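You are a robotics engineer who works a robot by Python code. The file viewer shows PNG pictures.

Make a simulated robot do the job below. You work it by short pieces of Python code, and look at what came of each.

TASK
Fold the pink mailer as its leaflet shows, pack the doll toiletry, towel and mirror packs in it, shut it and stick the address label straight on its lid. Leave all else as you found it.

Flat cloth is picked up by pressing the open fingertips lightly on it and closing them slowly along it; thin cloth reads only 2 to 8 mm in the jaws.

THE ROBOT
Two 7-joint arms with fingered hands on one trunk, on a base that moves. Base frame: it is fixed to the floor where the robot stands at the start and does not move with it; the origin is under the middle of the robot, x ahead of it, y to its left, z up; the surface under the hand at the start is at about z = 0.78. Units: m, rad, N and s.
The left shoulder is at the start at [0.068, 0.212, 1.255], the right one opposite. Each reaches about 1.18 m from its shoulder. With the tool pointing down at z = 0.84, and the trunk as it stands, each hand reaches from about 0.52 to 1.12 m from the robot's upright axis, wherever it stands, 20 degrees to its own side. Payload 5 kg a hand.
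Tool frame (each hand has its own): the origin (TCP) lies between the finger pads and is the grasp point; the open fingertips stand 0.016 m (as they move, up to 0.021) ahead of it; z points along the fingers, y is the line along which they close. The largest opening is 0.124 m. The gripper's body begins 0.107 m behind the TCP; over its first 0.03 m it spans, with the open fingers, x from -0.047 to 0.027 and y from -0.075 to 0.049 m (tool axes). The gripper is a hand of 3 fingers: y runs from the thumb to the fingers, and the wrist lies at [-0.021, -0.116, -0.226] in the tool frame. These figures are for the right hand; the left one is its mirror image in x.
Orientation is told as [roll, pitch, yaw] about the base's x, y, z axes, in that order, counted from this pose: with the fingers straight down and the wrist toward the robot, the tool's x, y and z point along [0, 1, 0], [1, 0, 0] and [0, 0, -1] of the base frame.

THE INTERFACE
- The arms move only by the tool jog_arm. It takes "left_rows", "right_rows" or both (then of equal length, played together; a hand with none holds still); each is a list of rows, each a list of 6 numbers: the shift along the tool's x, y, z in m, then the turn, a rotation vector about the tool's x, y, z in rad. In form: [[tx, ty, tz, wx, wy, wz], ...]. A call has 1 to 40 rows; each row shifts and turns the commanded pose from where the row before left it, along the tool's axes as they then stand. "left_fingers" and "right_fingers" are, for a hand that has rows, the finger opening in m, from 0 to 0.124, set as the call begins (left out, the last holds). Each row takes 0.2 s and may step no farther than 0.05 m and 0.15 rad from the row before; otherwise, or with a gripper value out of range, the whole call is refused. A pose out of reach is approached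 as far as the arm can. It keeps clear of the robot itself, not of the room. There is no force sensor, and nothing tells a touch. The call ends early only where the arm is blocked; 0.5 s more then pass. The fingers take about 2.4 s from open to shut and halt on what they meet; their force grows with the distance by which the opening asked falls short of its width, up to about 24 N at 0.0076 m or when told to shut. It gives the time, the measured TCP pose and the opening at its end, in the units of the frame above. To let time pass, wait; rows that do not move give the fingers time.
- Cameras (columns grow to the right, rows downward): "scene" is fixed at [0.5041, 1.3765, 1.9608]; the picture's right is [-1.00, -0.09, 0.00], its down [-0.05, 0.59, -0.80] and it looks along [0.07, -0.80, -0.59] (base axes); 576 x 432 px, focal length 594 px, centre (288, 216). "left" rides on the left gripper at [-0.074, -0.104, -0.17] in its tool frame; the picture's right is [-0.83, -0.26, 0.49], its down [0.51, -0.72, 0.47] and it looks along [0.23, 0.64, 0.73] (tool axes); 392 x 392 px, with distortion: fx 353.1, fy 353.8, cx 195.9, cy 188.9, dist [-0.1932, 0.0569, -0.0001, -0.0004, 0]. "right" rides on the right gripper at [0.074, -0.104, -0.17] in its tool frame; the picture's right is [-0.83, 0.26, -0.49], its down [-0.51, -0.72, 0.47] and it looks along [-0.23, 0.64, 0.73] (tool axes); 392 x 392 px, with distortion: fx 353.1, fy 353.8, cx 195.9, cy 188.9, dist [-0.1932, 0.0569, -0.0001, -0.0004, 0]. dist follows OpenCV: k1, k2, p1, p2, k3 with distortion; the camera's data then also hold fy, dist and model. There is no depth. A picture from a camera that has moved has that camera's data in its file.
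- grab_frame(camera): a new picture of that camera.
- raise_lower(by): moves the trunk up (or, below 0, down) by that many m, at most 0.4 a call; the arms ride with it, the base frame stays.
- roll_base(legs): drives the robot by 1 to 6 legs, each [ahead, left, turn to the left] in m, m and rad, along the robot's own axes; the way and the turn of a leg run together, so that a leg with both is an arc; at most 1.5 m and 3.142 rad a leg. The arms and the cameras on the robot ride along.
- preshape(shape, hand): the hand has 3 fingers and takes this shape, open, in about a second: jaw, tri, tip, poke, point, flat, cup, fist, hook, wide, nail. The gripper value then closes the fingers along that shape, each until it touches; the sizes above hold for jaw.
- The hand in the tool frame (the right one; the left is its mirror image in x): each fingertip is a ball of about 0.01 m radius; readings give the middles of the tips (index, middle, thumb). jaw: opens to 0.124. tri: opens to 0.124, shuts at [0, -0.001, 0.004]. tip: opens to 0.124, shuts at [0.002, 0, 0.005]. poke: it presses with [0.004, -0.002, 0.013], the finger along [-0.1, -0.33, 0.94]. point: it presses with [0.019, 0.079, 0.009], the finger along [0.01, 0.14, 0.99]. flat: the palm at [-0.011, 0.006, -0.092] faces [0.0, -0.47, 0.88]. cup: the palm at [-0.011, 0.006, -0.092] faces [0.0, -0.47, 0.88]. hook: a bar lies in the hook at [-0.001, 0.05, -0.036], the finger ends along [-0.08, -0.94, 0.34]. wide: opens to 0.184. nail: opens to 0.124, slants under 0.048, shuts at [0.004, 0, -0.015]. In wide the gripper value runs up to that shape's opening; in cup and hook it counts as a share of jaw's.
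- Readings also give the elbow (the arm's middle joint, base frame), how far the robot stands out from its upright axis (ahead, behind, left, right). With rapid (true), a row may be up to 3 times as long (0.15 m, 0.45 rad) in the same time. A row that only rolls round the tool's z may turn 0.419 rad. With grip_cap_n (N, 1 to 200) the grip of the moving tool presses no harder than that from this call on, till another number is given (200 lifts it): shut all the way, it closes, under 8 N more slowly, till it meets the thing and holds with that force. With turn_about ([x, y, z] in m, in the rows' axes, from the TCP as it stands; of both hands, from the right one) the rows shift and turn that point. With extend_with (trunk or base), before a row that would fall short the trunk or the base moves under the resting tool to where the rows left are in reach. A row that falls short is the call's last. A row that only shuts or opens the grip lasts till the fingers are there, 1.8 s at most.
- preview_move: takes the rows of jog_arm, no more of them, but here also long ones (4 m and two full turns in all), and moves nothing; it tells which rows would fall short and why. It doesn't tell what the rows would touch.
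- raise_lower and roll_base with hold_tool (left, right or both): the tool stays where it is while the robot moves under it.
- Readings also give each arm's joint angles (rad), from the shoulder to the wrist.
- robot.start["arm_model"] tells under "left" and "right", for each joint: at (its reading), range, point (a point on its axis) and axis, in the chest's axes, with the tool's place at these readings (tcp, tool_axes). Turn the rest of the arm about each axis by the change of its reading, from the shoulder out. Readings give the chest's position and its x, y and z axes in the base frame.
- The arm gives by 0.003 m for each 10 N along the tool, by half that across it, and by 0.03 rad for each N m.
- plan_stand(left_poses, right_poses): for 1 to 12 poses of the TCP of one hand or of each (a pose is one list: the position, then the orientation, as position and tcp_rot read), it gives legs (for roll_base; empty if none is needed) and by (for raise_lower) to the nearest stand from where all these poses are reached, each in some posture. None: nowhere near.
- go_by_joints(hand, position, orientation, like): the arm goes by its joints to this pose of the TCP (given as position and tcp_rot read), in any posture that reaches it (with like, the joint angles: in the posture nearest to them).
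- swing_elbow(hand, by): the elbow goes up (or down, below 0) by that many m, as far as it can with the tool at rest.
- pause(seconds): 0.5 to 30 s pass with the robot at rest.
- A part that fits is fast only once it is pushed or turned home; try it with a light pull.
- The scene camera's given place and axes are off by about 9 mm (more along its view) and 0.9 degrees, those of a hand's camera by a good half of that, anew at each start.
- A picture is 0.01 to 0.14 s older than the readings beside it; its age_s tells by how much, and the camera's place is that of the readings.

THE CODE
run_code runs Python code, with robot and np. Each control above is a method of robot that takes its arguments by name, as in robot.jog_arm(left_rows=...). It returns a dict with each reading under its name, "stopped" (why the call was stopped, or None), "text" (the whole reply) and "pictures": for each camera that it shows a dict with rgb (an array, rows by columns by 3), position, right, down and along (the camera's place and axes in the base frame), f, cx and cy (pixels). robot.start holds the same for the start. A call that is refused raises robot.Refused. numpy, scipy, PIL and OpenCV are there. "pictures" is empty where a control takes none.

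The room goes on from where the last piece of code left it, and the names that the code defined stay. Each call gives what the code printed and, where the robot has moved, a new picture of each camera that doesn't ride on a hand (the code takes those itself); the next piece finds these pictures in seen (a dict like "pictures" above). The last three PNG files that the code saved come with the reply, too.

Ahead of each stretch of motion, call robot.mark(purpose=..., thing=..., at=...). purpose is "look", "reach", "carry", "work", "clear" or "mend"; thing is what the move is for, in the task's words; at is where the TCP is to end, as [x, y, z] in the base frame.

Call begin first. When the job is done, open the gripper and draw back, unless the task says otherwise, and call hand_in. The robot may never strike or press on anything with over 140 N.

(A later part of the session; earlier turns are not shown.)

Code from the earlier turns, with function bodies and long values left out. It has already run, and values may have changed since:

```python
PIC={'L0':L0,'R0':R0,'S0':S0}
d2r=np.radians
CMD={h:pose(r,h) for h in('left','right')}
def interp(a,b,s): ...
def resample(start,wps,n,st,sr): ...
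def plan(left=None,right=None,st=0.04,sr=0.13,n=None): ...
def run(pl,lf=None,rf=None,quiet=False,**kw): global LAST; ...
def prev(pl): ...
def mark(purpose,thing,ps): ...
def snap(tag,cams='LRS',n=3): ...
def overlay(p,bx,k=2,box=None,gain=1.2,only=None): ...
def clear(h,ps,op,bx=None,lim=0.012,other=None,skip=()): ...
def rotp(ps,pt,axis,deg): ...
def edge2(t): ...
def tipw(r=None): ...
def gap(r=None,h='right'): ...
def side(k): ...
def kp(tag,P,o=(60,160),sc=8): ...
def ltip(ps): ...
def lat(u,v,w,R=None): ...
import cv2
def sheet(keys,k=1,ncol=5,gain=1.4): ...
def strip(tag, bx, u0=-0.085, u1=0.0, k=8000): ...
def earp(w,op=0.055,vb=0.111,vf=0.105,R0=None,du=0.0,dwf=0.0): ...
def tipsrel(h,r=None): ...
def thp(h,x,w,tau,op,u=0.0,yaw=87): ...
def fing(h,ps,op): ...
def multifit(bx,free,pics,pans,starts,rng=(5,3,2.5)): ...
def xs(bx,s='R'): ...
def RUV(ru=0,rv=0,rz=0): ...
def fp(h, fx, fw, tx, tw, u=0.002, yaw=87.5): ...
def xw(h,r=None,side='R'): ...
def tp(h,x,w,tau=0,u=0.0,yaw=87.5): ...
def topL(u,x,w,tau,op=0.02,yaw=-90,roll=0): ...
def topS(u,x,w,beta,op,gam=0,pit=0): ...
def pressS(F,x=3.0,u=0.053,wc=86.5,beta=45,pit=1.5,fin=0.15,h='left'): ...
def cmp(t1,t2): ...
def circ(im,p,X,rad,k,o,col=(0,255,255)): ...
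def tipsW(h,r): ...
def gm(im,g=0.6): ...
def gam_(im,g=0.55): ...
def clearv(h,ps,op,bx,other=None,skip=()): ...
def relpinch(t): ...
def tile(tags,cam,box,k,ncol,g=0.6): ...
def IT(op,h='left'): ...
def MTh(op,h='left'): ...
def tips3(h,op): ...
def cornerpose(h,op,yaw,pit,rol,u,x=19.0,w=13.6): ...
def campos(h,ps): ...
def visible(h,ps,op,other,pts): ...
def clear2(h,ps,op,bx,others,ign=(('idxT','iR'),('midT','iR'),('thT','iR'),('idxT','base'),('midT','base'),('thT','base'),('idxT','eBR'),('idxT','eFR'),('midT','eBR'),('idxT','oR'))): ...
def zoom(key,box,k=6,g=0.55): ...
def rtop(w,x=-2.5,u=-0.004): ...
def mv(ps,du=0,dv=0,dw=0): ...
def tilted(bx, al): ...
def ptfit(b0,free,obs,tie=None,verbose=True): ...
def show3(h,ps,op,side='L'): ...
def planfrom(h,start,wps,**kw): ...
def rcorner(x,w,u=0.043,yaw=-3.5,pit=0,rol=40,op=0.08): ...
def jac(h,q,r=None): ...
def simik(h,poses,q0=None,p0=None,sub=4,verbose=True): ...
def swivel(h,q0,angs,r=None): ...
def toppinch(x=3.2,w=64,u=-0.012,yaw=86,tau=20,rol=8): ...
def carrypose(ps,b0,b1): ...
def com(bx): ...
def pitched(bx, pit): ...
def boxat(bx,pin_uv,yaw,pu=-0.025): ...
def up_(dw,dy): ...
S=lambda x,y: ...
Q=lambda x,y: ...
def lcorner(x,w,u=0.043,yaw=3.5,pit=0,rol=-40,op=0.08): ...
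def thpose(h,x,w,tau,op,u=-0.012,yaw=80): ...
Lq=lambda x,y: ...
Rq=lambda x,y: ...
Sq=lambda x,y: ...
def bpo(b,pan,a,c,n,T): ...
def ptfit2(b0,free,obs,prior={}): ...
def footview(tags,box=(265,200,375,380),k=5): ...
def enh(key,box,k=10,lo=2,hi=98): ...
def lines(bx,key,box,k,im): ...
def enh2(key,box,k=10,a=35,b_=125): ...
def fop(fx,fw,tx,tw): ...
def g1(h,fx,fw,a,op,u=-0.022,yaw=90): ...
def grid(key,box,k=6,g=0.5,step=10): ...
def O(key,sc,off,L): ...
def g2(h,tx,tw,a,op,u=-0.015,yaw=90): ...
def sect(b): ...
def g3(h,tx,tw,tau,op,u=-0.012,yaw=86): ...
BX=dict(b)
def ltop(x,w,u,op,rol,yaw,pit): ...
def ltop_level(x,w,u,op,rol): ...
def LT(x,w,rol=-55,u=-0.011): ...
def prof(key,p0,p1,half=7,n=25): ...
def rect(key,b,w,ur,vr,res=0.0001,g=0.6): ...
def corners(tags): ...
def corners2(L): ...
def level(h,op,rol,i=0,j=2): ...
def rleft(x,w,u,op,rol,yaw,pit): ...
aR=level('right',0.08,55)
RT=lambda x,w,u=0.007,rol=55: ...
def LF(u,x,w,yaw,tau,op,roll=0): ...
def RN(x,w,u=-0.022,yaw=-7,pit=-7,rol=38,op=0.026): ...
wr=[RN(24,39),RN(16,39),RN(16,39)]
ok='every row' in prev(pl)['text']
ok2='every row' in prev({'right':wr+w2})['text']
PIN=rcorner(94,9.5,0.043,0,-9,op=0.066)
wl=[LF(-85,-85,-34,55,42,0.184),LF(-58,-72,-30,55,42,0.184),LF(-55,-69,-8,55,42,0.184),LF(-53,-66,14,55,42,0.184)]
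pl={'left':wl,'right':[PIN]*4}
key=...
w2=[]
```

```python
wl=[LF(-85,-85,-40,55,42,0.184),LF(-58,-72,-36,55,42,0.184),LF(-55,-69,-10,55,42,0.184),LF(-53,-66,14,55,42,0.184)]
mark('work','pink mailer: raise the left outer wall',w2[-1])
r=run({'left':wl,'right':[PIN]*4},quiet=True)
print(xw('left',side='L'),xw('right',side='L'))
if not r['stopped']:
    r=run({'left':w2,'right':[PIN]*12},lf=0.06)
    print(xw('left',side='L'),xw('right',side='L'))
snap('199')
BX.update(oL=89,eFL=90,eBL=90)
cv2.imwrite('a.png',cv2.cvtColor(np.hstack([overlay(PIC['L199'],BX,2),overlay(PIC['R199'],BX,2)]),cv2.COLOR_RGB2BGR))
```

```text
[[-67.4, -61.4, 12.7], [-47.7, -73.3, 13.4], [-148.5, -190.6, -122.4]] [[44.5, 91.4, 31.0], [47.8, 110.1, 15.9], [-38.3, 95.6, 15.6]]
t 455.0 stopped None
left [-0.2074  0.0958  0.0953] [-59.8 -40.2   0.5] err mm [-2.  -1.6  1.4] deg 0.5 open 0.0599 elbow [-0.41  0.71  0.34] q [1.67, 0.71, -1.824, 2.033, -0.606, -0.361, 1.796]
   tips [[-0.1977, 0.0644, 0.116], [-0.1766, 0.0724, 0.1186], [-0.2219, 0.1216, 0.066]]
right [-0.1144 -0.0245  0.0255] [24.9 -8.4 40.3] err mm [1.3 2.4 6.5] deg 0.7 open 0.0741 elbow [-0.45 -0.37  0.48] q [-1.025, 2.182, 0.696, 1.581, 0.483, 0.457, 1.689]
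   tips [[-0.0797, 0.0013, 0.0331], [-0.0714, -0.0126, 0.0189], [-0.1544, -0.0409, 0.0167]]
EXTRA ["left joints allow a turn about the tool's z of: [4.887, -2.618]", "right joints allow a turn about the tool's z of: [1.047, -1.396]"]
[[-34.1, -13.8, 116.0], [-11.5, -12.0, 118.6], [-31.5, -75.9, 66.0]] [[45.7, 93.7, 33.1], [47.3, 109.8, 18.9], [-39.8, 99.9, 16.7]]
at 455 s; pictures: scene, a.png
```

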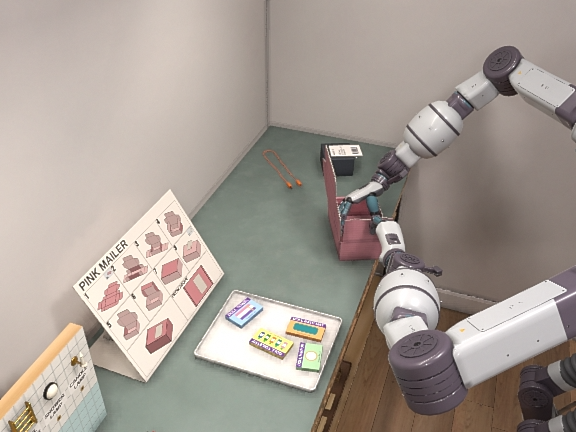

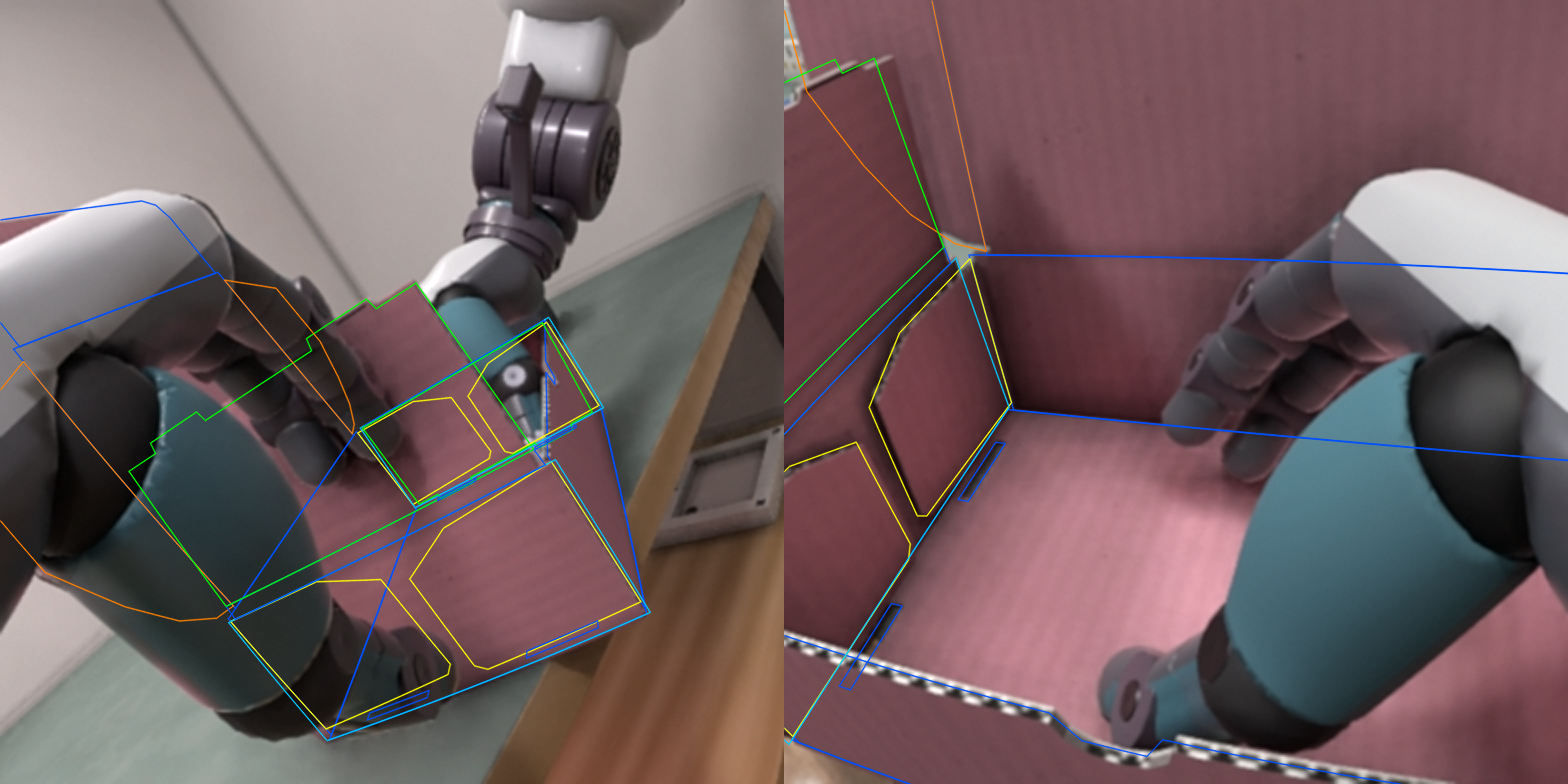

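```python
def g4(fx,fw,tau,op,u=-0.012,yaw=87):
    d=op*1000+21; return fp('left',fx,fw,fx-d*np.cos(d2r(tau)),fw-d*np.sin(d2r(tau)),u=u,yaw=yaw)
def roll_state(fx,fw):
    a=np.degrees(np.arctan2(fx-6,75.5-fw))%360-np.degrees(np.arcsin(12.8/np.hypot(fx-6,75.5-fw))); tot=180-a
    b=min(tot/2,67); return dict(BX,oL=90,bL=b,iL=tot-b),a
K=[(8,123,41),(28,118,43),(45,107,42),(57,93,30),(64,78,17)]
wl=plan(left=[g4(*k,0.06) for k in K],sr=0.1,st=0.022)['left']
for p in wl:
    X=show3('left',p,0.06); b,a=roll_state(X[0][1],X[0][2]); print(X[0],X[2],round(a),clear('left',p,0.06,bx=b,other=(PIN,0.066)),'|',clear('right',PIN,0.066,bx=b,skip=('base','table','front')))
pl={'left':wl,'right':[PIN]*len(wl)}
if 'every row' in prev(pl)['text']:
    mark('work','pink mailer: roll the left inner wall over',wl[-1])
    r=run(pl)
    print(xw('left',side='L'),xw('right',side='L'))
    snap('200')
    X=xw('left',side='L'); b,a=roll_state(X[0][1],X[0][2]); BX.update(b)
    cv2.imwrite('a.png',cv2.cvtColor(np.hstack([overlay(PIC['L200'],BX,2),overlay(PIC['R200'],BX,2)]),cv2.COLOR_RGB2BGR))
```

```text
[-23.0, 3.0, 121.0] [-17.0, -59.0, 69.0] 167 idxT-iL:-5 | 
[-19.0, 21.0, 119.0] [-14.0, -39.0, 66.0] 145 idxT-iL:-5 | 
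[-19.0, 40.0, 110.0] [-14.0, -21.0, 57.0] 120 idxT-iL:-4 thT-oL:10 | 
[-19.0, 49.0, 102.0] [-14.0, -15.0, 53.0] 107 idxT-iL:-4 thT-oL:4 thT-eFL:7 | 
[-19.0, 54.0, 96.0] [-14.0, -14.0, 53.0] 99 idxT-iL:-3 thT-oL:3 thT-eFL:6 | 
[-19.0, 58.0, 90.0] [-14.0, -14.0, 53.0] 92 idxT-iL:-3 thT-oL:2 thT-eFL:5 thT-bL:12 | 
[-19.0, 61.0, 84.0] [-14.0, -14.0, 54.0] 85 midT-iL:-3 thT-oL:2 thT-eFL:5 thT-bL:11 | 
[-19.0, 64.0, 77.0] [-14.0, -14.0, 55.0] 79 midT-iL:-2 thT-oL:2 thT-eFL:5 thT-bL:9 | 
every row is in reach
left fingertips at the last pose, as now bent (base frame): [[0.381, -0.101, 0.856], [0.404, -0.098, 0.857], [0.37, -0.025, 0.833]]
right fingertips at the last pose, as now bent (base frame): [[0.449, -0.12, 0.806], [0.454, -0.137, 0.792], [0.365, -0.143, 0.789]]
t 457.2 stopped None
left [-0.1655  0.0391  0.0708] [-61.4 -17.2   0.5] err mm [-3.8 -0.5  0.8] deg 0.6 open 0.0594 elbow [-0.3   0.54  0.53] q [2.169, 0.293, -2.278, 1.834, -0.049, -0.326, 1.841]
   tips [[-0.1544, 0.0006, 0.0776], [-0.132, 0.0115, 0.0779], [-0.1836, 0.0732, 0.0554]]
right [-0.1149 -0.0283  0.025 ] [25.1 -8.1 40.1] err mm [ 0.8 -1.4  6. ] deg 0.9 open 0.0649 elbow [-0.45 -0.38  0.48] q [-1.03, 2.185, 0.689, 1.574, 0.48, 0.464, 1.691]
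   tips [[-0.0803, -0.0024, 0.0323], [-0.072, -0.0163, 0.0181], [-0.1539, -0.0426, 0.0168]]
EXTRA ["left joints allow a turn about the tool's z of: [5.411, -2.618]", "right joints allow a turn about the tool's z of: [1.047, -1.396]"]
[[-22.1, 62.4, 77.6], [2.8, 62.1, 77.9], [-17.5, -15.7, 55.4]] [[43.6, 96.7, 32.3], [45.2, 112.8, 18.1], [-40.1, 101.6, 16.8]]
at 457 s; pictures: scene, a.png
```

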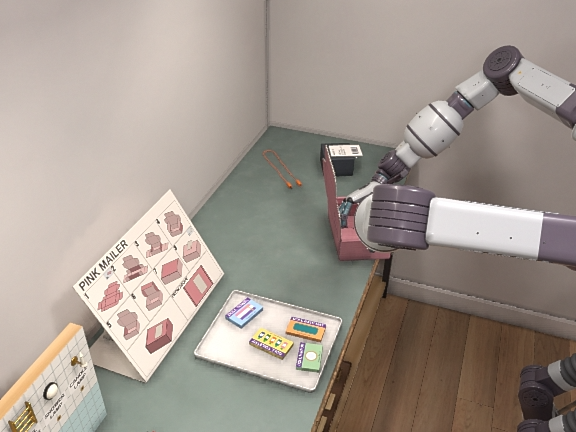

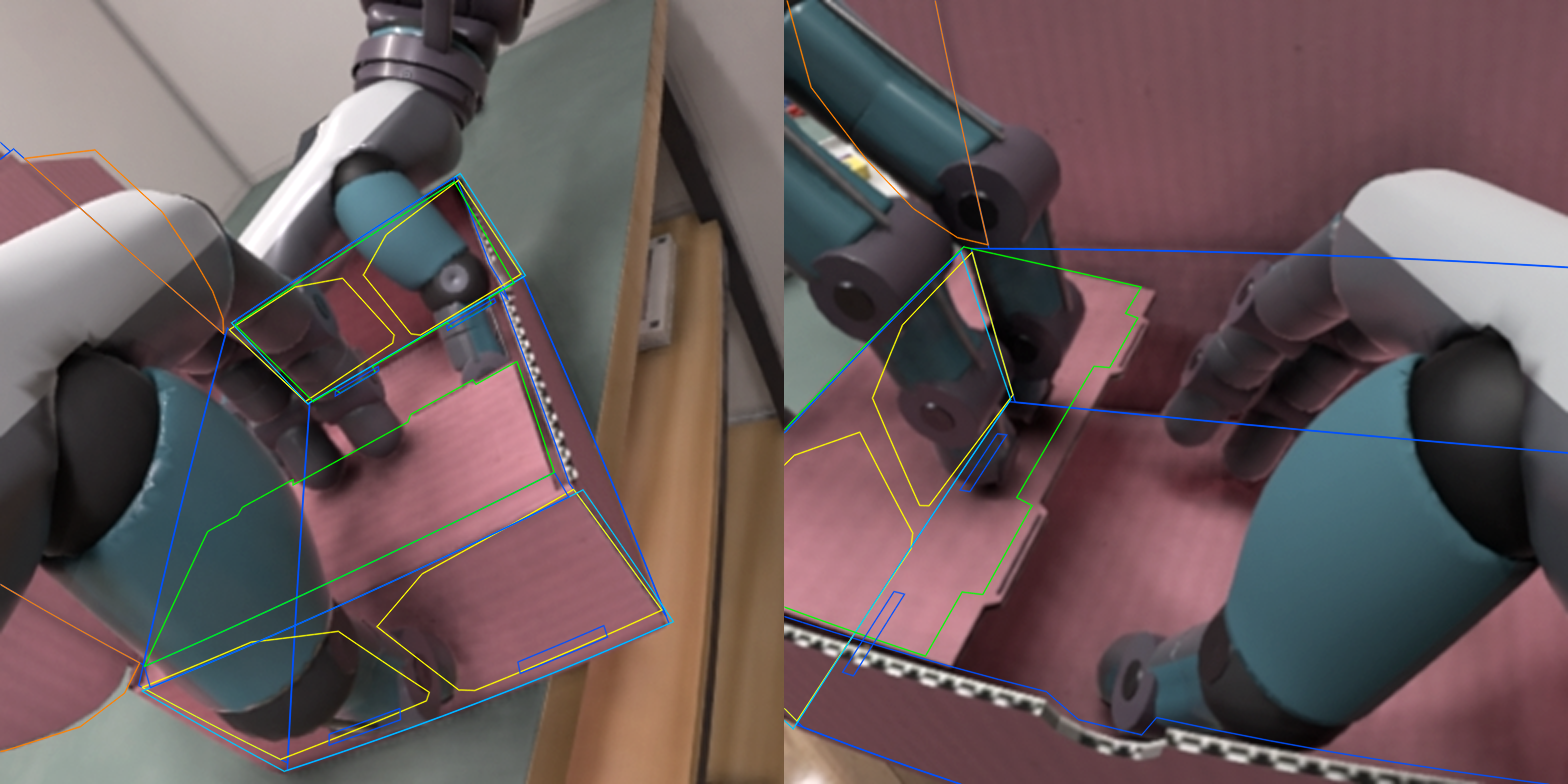

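```python
def FP(fx,fw,tx,tw,u=-0.008): return fp('left',fx,fw,tx,tw,u=u,yaw=87.5)
wl=[FP(61,68,-11,54,-0.010),FP(55,58,-11,51),FP(49,49,-11,47),FP(46.5,43,-11.5,43),FP(46.5,41,-11.5,41)]
pl={'left':wl,'right':[PIN]*len(wl)}
if 'every row' in prev(pl)['text']:
    r=run(pl,lf=0.037)
    print(xw('left',side='L'),xw('right',side='L'))
    snap('201')
    X=xw('left',side='L'); b,a=roll_state(X[0][1],X[0][2]); BX.update(b); print(a)
    cv2.imwrite('a.png',cv2.cvtColor(np.hstack([overlay(PIC['L201'],BX,2,only=['oL','bL','iL','front','base']),overlay(PIC['R201'],BX,2,only=['oL','bL','iL','front','base'])]),cv2.COLOR_RGB2BGR))
```

```text
every row is in reach
left fingertips at the last pose, as now bent (base frame): [[0.382, -0.095, 0.819], [0.407, -0.09, 0.819], [0.373, -0.015, 0.82]]
right fingertips at the last pose, as now bent (base frame): [[0.449, -0.12, 0.806], [0.454, -0.137, 0.792], [0.368, -0.141, 0.789]]
t 458.7 stopped None
left [-0.164   0.0461  0.045 ] [-62.   -0.1   0.5] err mm [-3.2 -1.2 -0. ] deg 0.5 open 0.0371 elbow [-0.31  0.41  0.62] q [2.381, -0.012, -2.539, 1.723, 0.262, -0.136, 1.901]
   tips [[-0.1601, 0.02, 0.0409], [-0.1378, 0.0262, 0.0409], [-0.1776, 0.0695, 0.0419]]
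right [-0.1153 -0.0267  0.0247] [25.2 -8.1 40.1] err mm [0.5 0.2 5.7] deg 0.9 open 0.0658 elbow [-0.45 -0.37  0.48] q [-1.026, 2.187, 0.688, 1.574, 0.48, 0.464, 1.695]
   tips [[-0.0806, -0.0007, 0.032], [-0.0723, -0.0146, 0.0178], [-0.1548, -0.0435, 0.0159]]
EXTRA ["left joints allow a turn about the tool's z of: [6.283, -2.967]", "right joints allow a turn about the tool's z of: [1.047, -1.396]"]
[[-19.0, 42.5, 40.9], [3.8, 46.3, 40.9], [-13.7, -9.8, 41.9]] [[44.0, 95.1, 32.0], [45.6, 111.2, 17.8], [-41.3, 102.1, 15.9]]
31.78635037392518
at 459 s; pictures: scene, a.png
```

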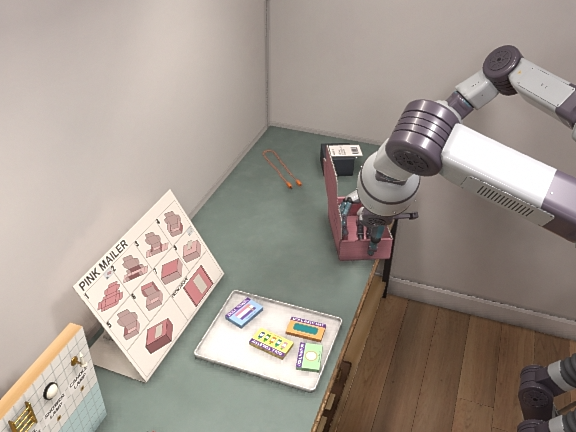

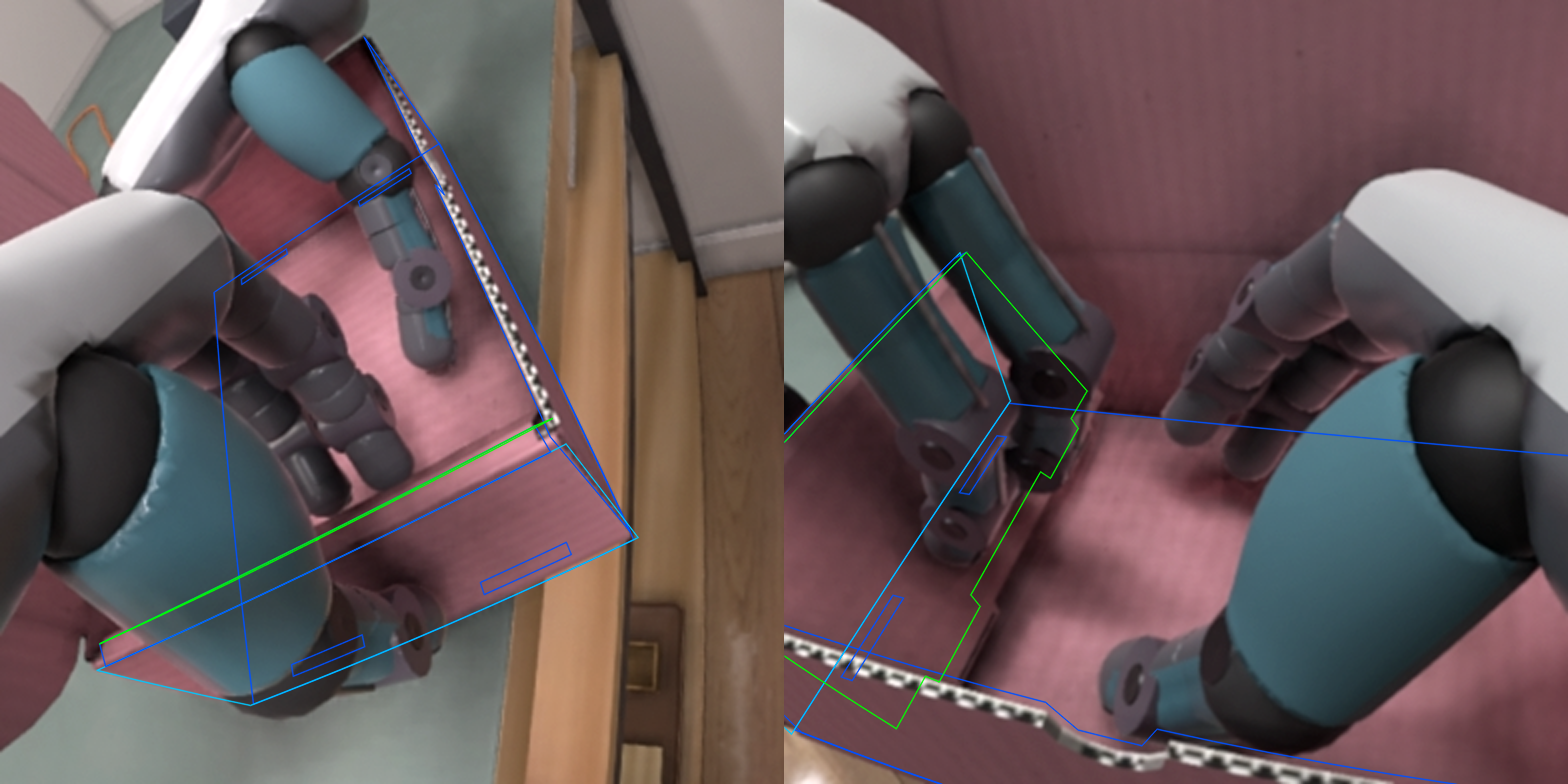

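```python
cv2.imwrite('a.png',cv2.cvtColor(zoom('L201',(30,10,330,360),3,0.6),cv2.COLOR_RGB2BGR))
cv2.imwrite('b.png',cv2.cvtColor(zoom('R201',(0,110,260,392),4,0.5),cv2.COLOR_RGB2BGR))
```

```text
at 459 s; pictures: a.png, b.png
```

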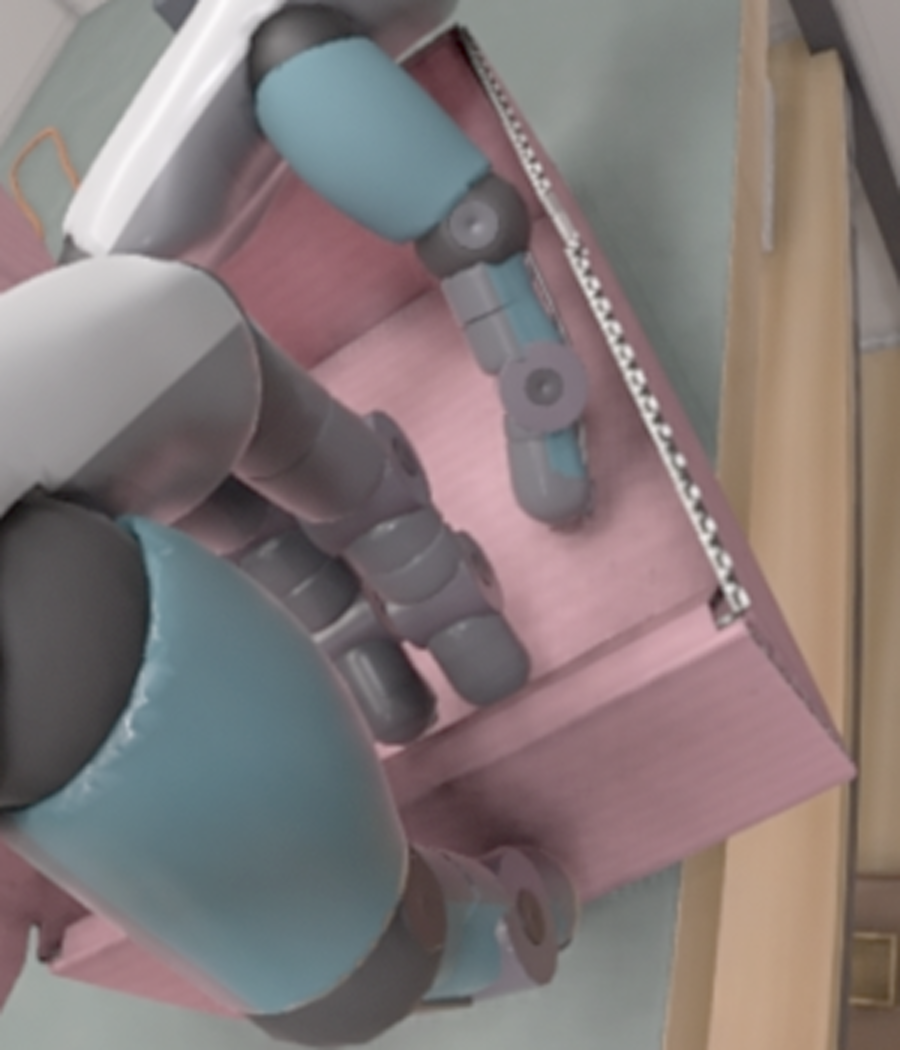

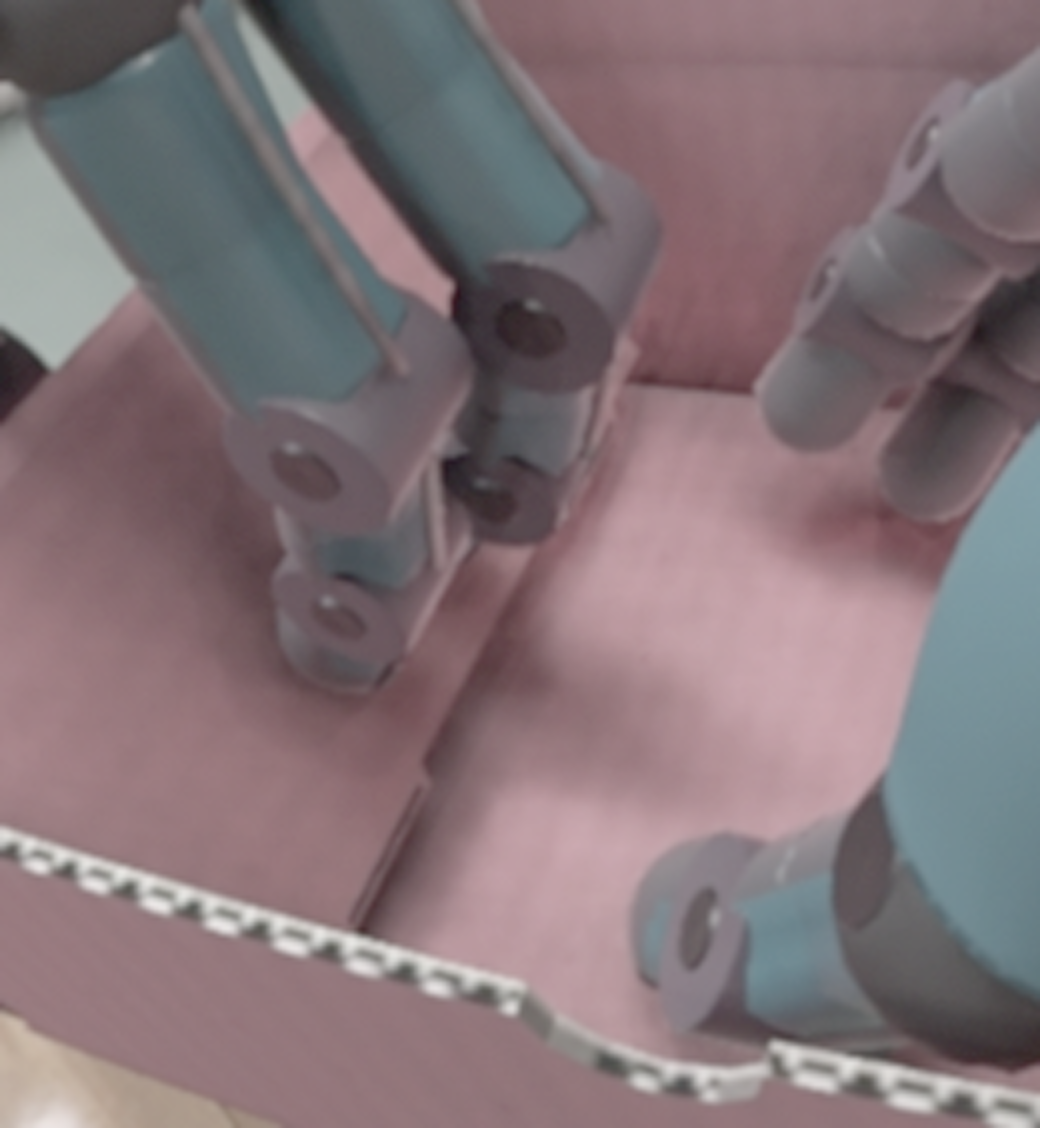

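```python
ob=O('L201',3,(0,0,30,10),[('oL',-0.0775,0.116,-0.0013,857,772),('oL',-0.0775,0.1895,-0.0013,745,628),('oL',0.0775,0.1895,-0.0013,52,970),('front',-0.1485,-0.1125,0,466,30),('front',-0.1485,0.1125,0,742,606),('iL',-0.073,0.19555,-0.0013,708,598)])
ob+=O('R201',4,(0,0,0,110),[('iL',-0.027,0.26955,-0.0013,428,778),('iL',0.0702,0.26505,-0.0013,637,347),('front',-0.1485,0.0175,0,520,995),('front',-0.1485,-0.0175,0,772,1055)])
b3=ptfit2(BX,['u','v','yaw','front','oL','bL','iL'],ob[:-2],prior={'bL':(66,4)})
cv2.imwrite('a.png',cv2.cvtColor(np.hstack([overlay(PIC['L201'],b3,2,only=['oL','bL','iL','front','base']),overlay(PIC['R201'],b3,2,only=['oL','bL','iL','front','base'])]),cv2.COLOR_RGB2BGR))
```

```text
{'u': np.float64(-0.1095), 'v': np.float64(-0.0409), 'yaw': np.float64(25.1563), 'front': np.float64(88.4917), 'oL': np.float64(89.7933), 'bL': np.float64(80.9135), 'iL': np.float64(66.5901)} [[1.2, 0.3], [1.3, 0.7], [-0.8, -0.3], [-0.6, -2.8], [-0.1, -0.0], [-2.4, -1.3], [-0.0, -0.1], [-0.3, -0.7]]
at 459 s; pictures: a.png
```

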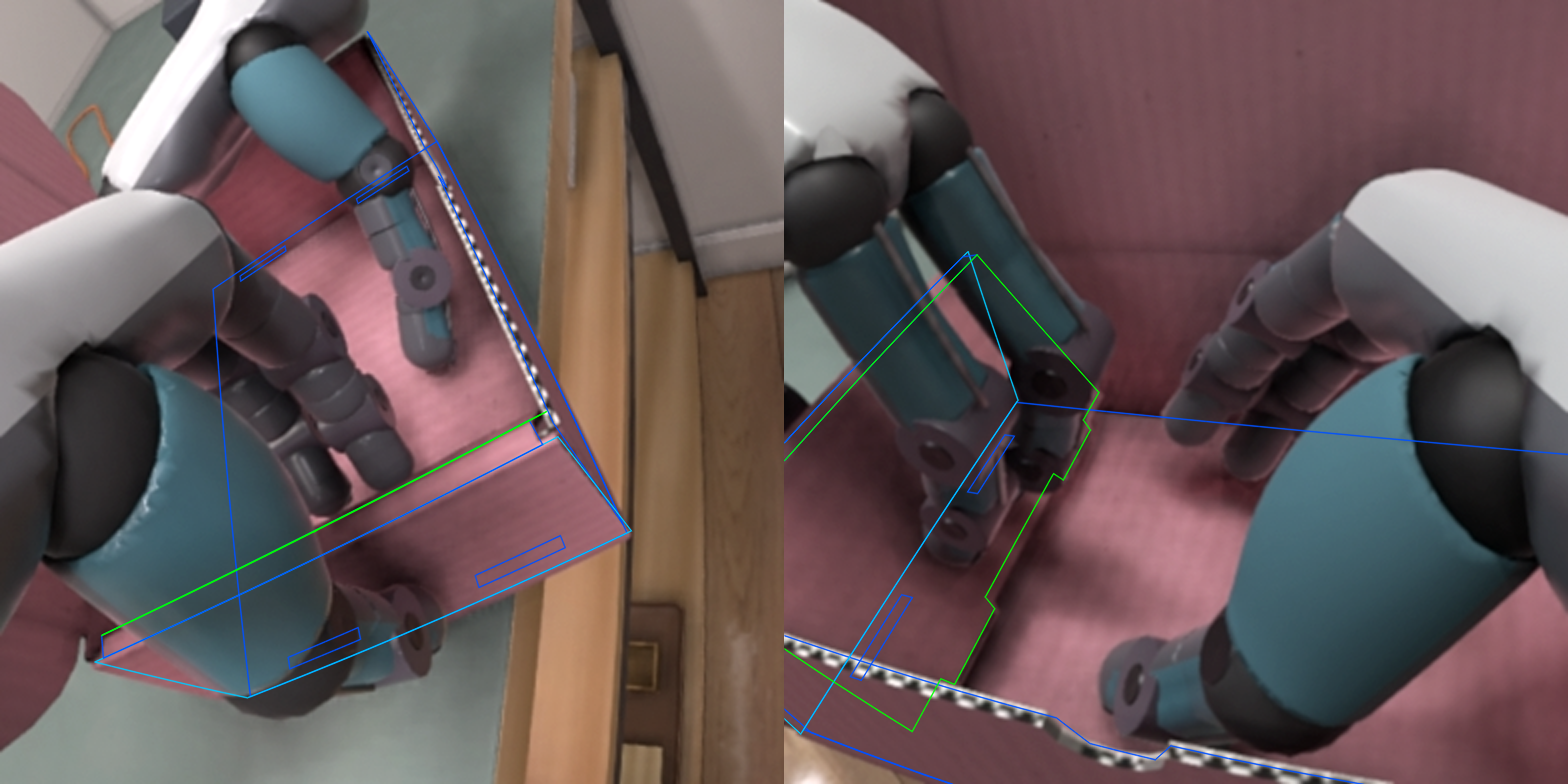

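```python
BX.update(b3)
wl=[FP(42,36,-11.5,37),FP(35.5,30,-11.5,29.5),FP(32.5,27,-11.5,24.5),FP(32.5,27,-11.5,24.5)]
RT=lambda x,w,u=-0.007,rol=55: rleft(x,w,u,0.08,rol,*aR)
bb=dict(BX,bL=78,iL=90)
wr=[rcorner(96,30,0.043,0,-9,op=0.066),rcorner(80,70,0.043,-1,-3,47,op=0.08),RT(45,100),RT(18,100),RT(7.5,94)]
p2=planfrom('right',CMD['right'],wr) if False else resample(CMD['right'],wr,8,0.035,0.1)
for p in p2: print(show3('right',p,0.08),clear('right',p,0.08,bx=bb,other=(wl[-1],0.023)))
print(clear('right',RT(6,88),0.08,bx=bb,other=(wl[-1],0.023)))
r=prev({'left':wl+[wl[-1]]*8,'right':[PIN]*4+p2})
```

```text
[[50.0, 96.0, 51.0], [52.0, 115.0, 35.0], [-49.0, 103.0, 30.0]] th-front:10 mid-back:11
[[47.0, 89.0, 66.0], [49.0, 107.0, 49.0], [-52.0, 95.0, 50.0]] th-front:11
[[44.0, 83.0, 82.0], [45.0, 100.0, 64.0], [-56.0, 88.0, 70.0]] thT-front:10 idxT-OTHERmid:24
[[43.0, 73.0, 91.0], [43.0, 89.0, 72.0], [-57.0, 77.0, 82.0]] thT-front:10 idxT-OTHERmid:16
[[43.0, 61.0, 95.0], [42.0, 76.0, 75.0], [-57.0, 63.0, 90.0]] idxT-OTHERmid:11
[[43.0, 48.0, 99.0], [41.0, 63.0, 79.0], [-57.0, 49.0, 98.0]] idxT-OTHERmid:9
[[43.0, 29.0, 100.0], [41.0, 43.0, 80.0], [-57.0, 29.0, 100.0]] midT-OTHERmid:9
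[[43.0, 7.0, 94.0], [41.0, 22.0, 74.0], [-57.0, 8.0, 94.0]] midT-iL:3 midT-bL:4 midT-eBL:7 idxT-oL:10 thT-eFL:11 th-OTHERpalm:12
midT-iL:0 idxT-bL:1 idxT-oL:3 idxT-eBL:4 thT-eFL:5 th-OTHERidx:13
every row is in reach
left fingertips at the last pose, as now bent (base frame): [[0.379, -0.077, 0.806], [0.404, -0.074, 0.807], [0.375, -0.025, 0.805]]
right fingertips at the last pose, as now bent (base frame): [[0.427, -0.039, 0.873], [0.428, -0.052, 0.854], [0.343, -0.054, 0.872]]
at 459 s; pictures: scene
```

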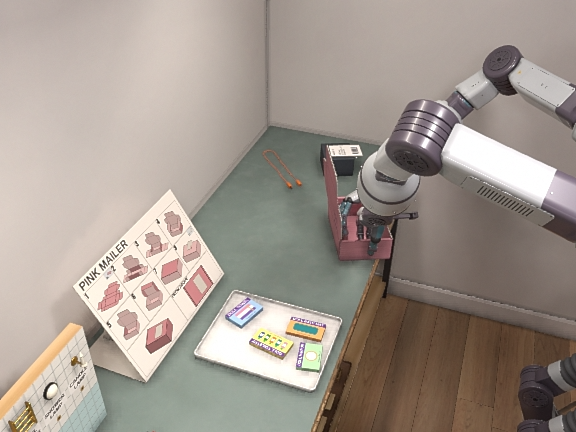

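```python
r=run({'left':wl,'right':[PIN]*4},lf=0.023)
print(xw('left',side='L'),xw('right',side='L'))
snap('202')
cv2.imwrite('a.png',cv2.cvtColor(zoom('L202',(30,10,330,360),3,0.6),cv2.COLOR_RGB2BGR))
cv2.imwrite('b.png',cv2.cvtColor(zoom('R202',(0,110,260,392),4,0.5),cv2.COLOR_RGB2BGR))
```

```text
t 460.1 stopped None
left [-0.1657  0.0513  0.0315] [-61.9  -3.3   0.3] err mm [-4.  -0.1  1.8] deg 0.6 open 0.0275 elbow [-0.29  0.44  0.59] q [2.311, 0.07, -2.48, 1.738, 0.236, -0.194, 1.819]
   tips [[-0.1641, 0.0305, 0.0278], [-0.1415, 0.0387, 0.0293], [-0.1757, 0.0706, 0.0283]]
right [-0.1155 -0.0265  0.025 ] [25.2 -8.3 39.9] err mm [0.2 0.4 6. ] deg 0.8 open 0.0662 elbow [-0.45 -0.37  0.48] q [-1.023, 2.185, 0.689, 1.578, 0.48, 0.463, 1.693]
   tips [[-0.0809, -0.0005, 0.0324], [-0.0725, -0.0144, 0.0183], [-0.155, -0.0433, 0.0161]]
EXTRA ["left joints allow a turn about the tool's z of: [6.283, -2.618]", "right joints allow a turn about the tool's z of: [1.047, -1.396]"]
[[-19.1, 28.2, 27.8], [4.9, 30.4, 29.3], [-12.5, -13.1, 28.3]] [[43.0, 91.6, 32.4], [44.7, 107.7, 18.3], [-42.2, 98.8, 16.1]]
at 460 s; pictures: scene, a.png, b.png
```

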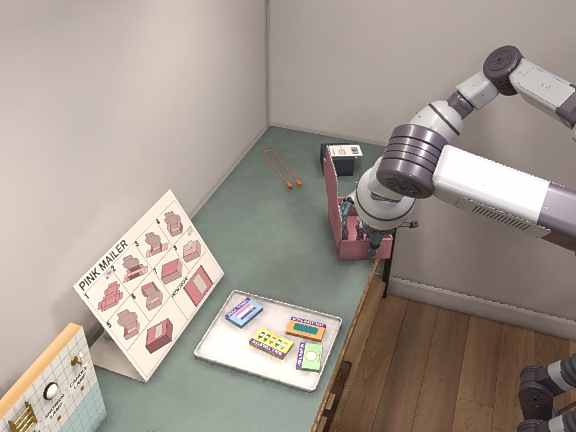

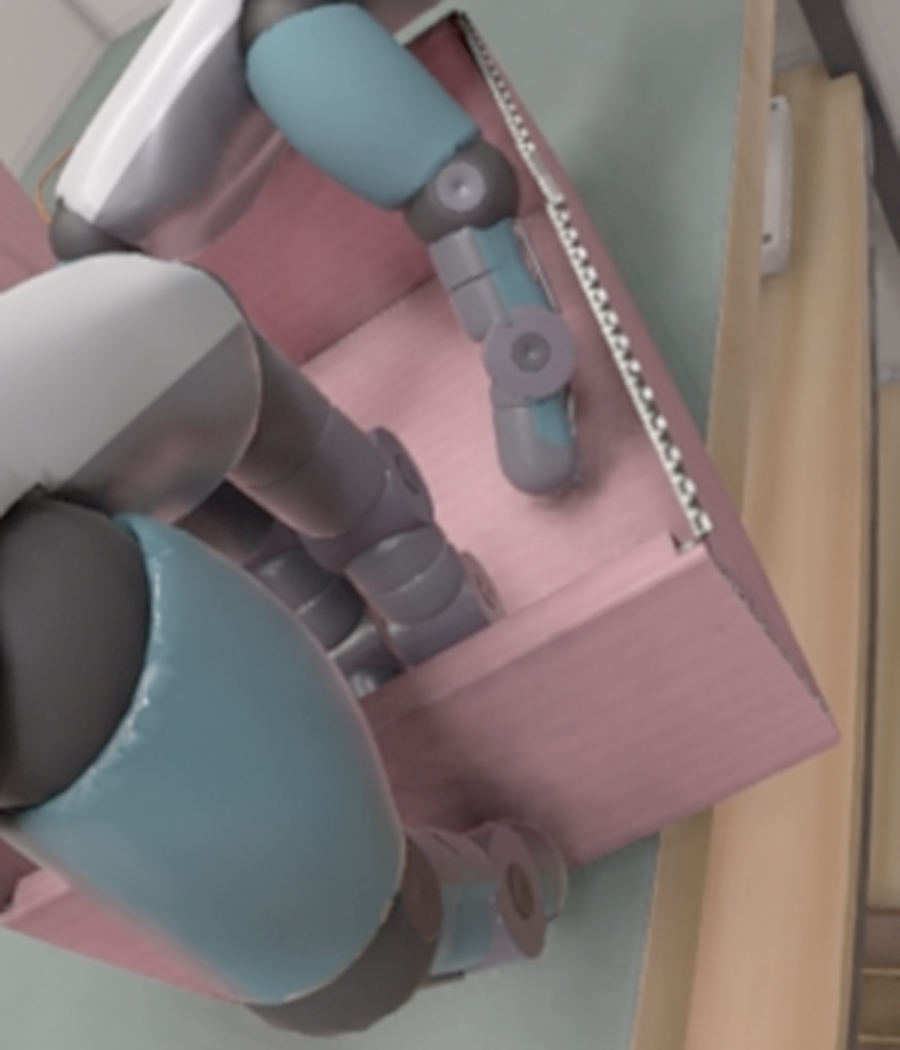

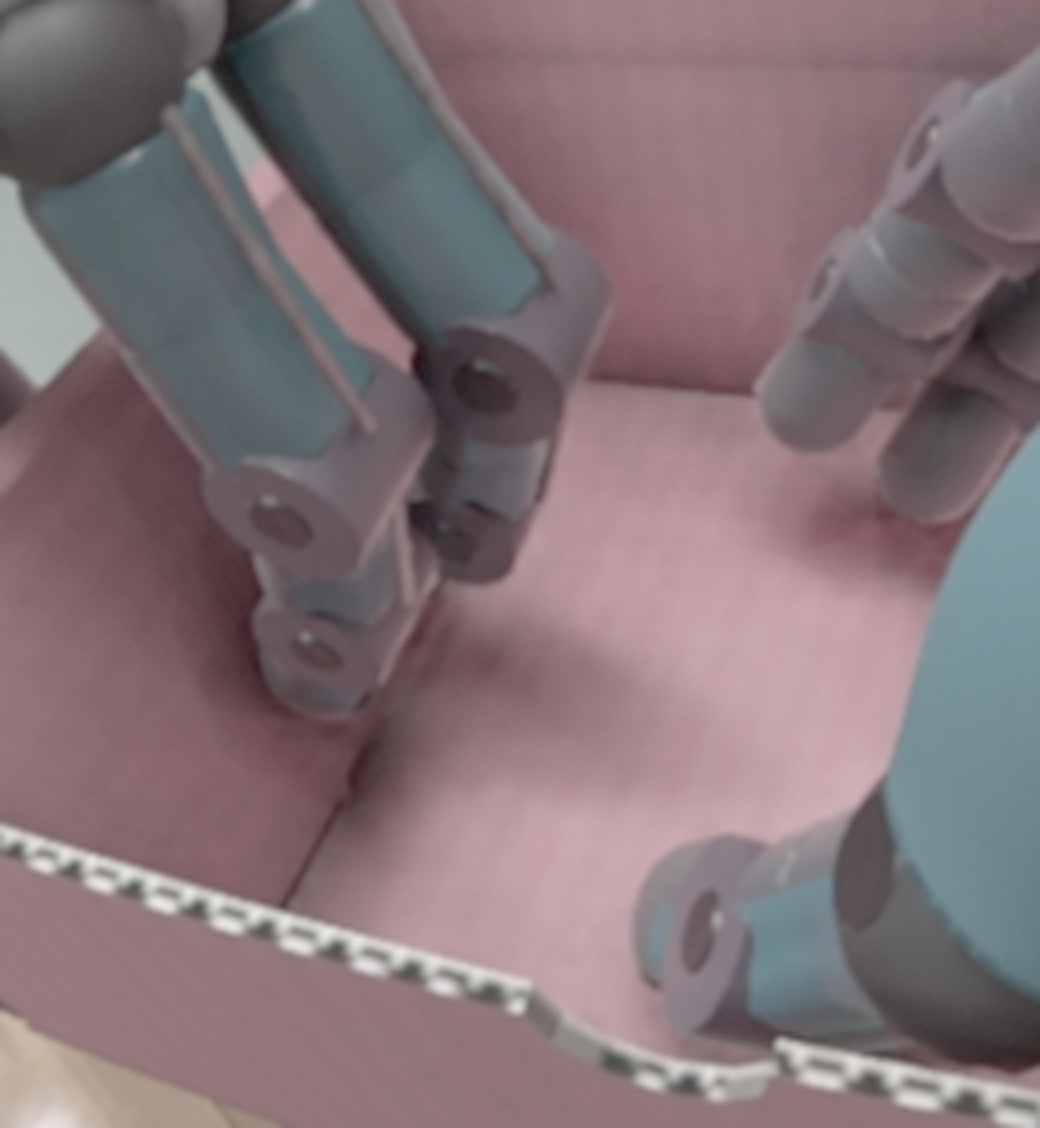

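```python
RT=lambda x,w,u=-0.007,rol=54: rleft(x,w,u,0.08,rol,*aR)
wr=[rcorner(96,30,0.043,0,-9,op=0.066),rcorner(80,70,0.043,-1,-3,47,op=0.08),RT(45,100),RT(18,100),RT(8.5,94)]
p2=resample(CMD['right'],wr,8,0.035,0.1)
LP=FP(26.5,26,-11.5,24)
r=run({'left':[FP(29,26.5,-11.5,24),LP],'right':[PIN]*2},lf=0.017,quiet=True)
print(xw('left',side='L'),gap(h='left'))
mark('reach','pink mailer: top of the left wall',p2[-1])
r=run({'left':[LP]*8,'right':p2},rf=0.08)
print(xw('left',side='L'),xw('right',side='L'),gap(h='left'))
snap('203')
cv2.imwrite('a.png',cv2.cvtColor(np.hstack([zoom('L203',(0,0,392,392),2,0.6),zoom('R203',(0,0,392,392),2,0.6)]),cv2.COLOR_RGB2BGR))
```

```text
[[-19.6, 26.0, 27.6], [4.3, 27.6, 28.2], [-13.5, -12.1, 27.7]] 0.0167
t 463.2 stopped None
left [-0.1653  0.0516  0.0315] [-61.9  -3.2   0.4] err mm [-2.3 -2.4  2.5] deg 0.6 open 0.0235 elbow [-0.3   0.44  0.59] q [2.316, 0.072, -2.484, 1.742, 0.239, -0.194, 1.817]
   tips [[-0.1646, 0.0315, 0.0285], [-0.1424, 0.0409, 0.0285], [-0.1752, 0.0683, 0.0269]]
right [-0.1603  0.0497  0.0934] [21.5  3.8 53.8] err mm [-1.2  1.7  0.7] deg 0.3 open 0.08 elbow [-0.44 -0.36  0.53] q [-0.848, 2.238, 0.564, 1.758, 0.532, 0.443, 2.011]
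   tips [[-0.1165, 0.0762, 0.0939], [-0.1124, 0.0628, 0.074], [-0.2085, 0.0341, 0.095]]
EXTRA ["left joints allow a turn about the tool's z of: [3.316, -2.269]", "right joints allow a turn about the tool's z of: [0.698, -1.745]"]
[[-19.1, 27.0, 28.5], [5.0, 28.0, 28.5], [-13.1, -10.8, 26.9]] [[43.4, 7.0, 93.9], [41.5, 20.9, 74.0], [-57.8, 6.0, 95.0]] 0.0165
at 463 s; pictures: scene, a.png
```

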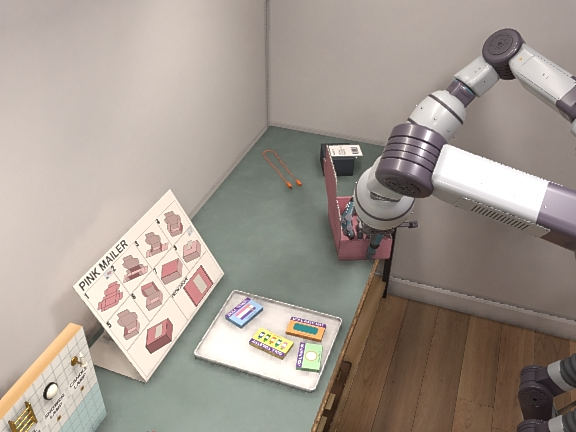

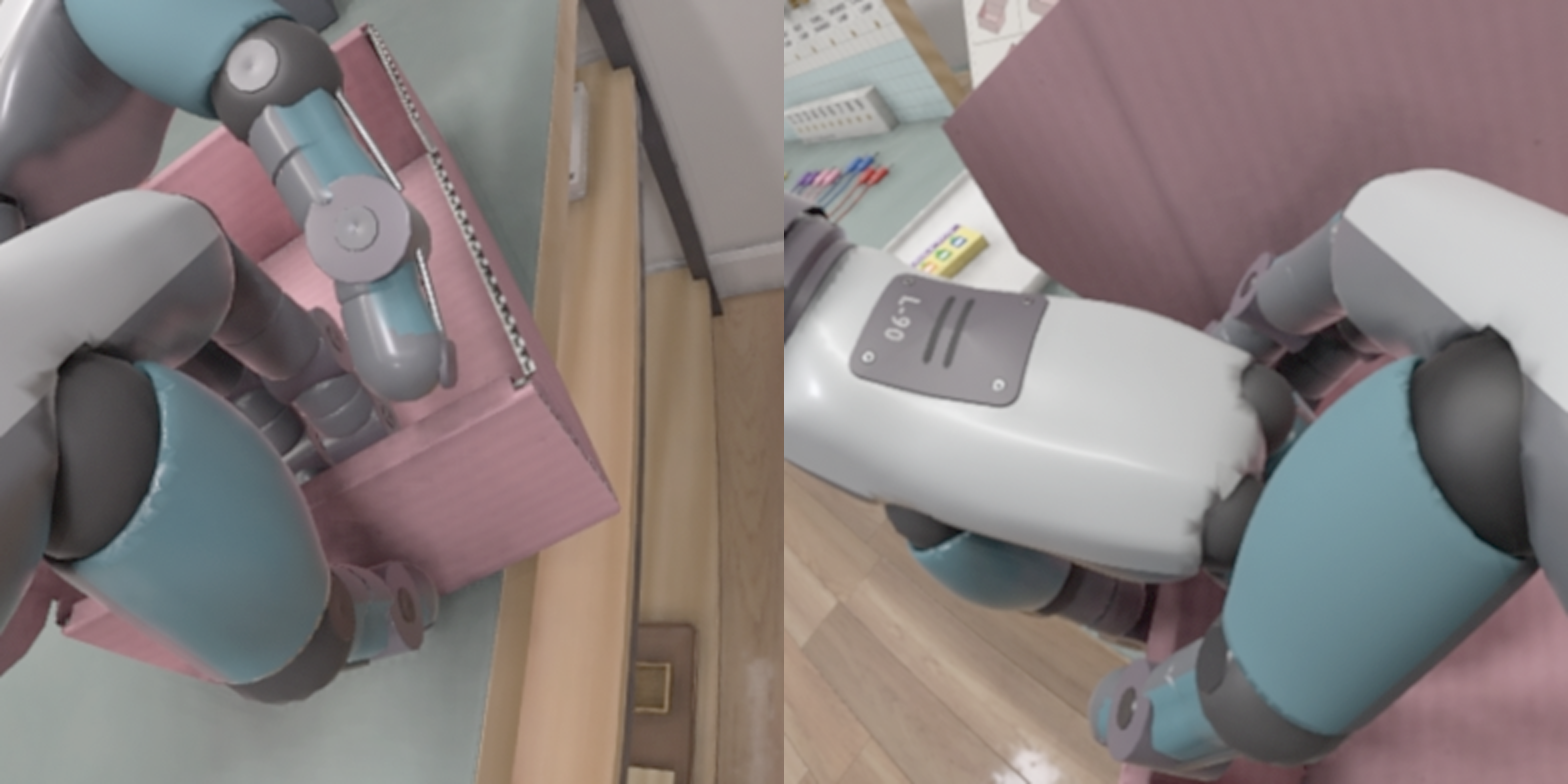

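```python
mark('work','pink mailer: press the left inner wall out and its top down',RT(7.5,85))
r=run({'left':[LP]*3,'right':[RT(8,89),RT(7.5,85),RT(7.5,85)]},quiet=True)
print(xw('left',side='L'),xw('right',side='L'),gap(h='left'))
snap('204','LR')
LP2=tp('left',3.5,25,2,-0.008,87.5)
r=run({'left':[interp(LP,LP2,0.5),LP2,LP2,LP2],'right':[RT(7.5,85)]*4},lf=0.0)
print(xw('left',side='L'),xw('right',side='L'),gap(h='left'))
snap('205')
def cornersL(L):
    a=[rect('L'+t,b,0.0758,(-0.088,-0.06),(0.095,0.124),0.00006) for t,b in L]
    b=[rect('L'+t,b,0.075,(0.06,0.088),(0.095,0.124),0.00006) for t,b in L]
    cv2.imwrite('a.png',cv2.cvtColor(np.vstack([np.hstack(a),np.hstack(b)]),cv2.COLOR_RGB2BGR))
cornersL([('203',BX),('204',BX),('205',BX)])
cv2.imwrite('b.png',cv2.cvtColor(np.hstack([zoom('L205',(0,0,392,392),2,0.6),zoom('R205',(0,0,392,392),2,0.6)]),cv2.COLOR_RGB2BGR))
```

```text
[[-18.9, 26.9, 28.5], [5.2, 27.8, 28.5], [-12.9, -11.0, 26.9]] [[43.3, 5.9, 86.9], [41.8, 20.6, 66.3], [-58.2, 5.0, 87.9]] 0.0165
t 465.2 stopped None
left [-0.1647  0.0532  0.03  ] [-62.   -2.3   0.5] err mm [-0.2 -4.4  1. ] deg 0.7 open 0.0228 elbow [-0.3   0.44  0.59] q [2.327, 0.059, -2.496, 1.74, 0.251, -0.182, 1.82]
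   tips [[-0.1641, 0.0331, 0.0268], [-0.1419, 0.0425, 0.0267], [-0.1747, 0.0699, 0.0257]]
right [-0.1608  0.0488  0.0863] [21.6  3.8 54.3] err mm [-1.3 -0.2  2.6] deg 0.3 open 0.0812 elbow [-0.43 -0.36  0.52] q [-0.871, 2.239, 0.574, 1.745, 0.541, 0.452, 2.002]
   tips [[-0.1177, 0.076, 0.0875], [-0.1129, 0.0621, 0.0669], [-0.21, 0.0338, 0.0887]]
EXTRA ["left joints allow a turn about the tool's z of: [3.316, -2.094]", "right joints allow a turn about the tool's z of: [0.698, -1.745]"]
[[-18.0, 25.8, 26.8], [6.1, 26.8, 26.7], [-12.0, -12.1, 25.7]] [[42.2, 6.7, 87.5], [40.7, 21.3, 66.9], [-59.2, 5.7, 88.7]] 0.0165
at 465 s; pictures: scene, a.png, b.png
```

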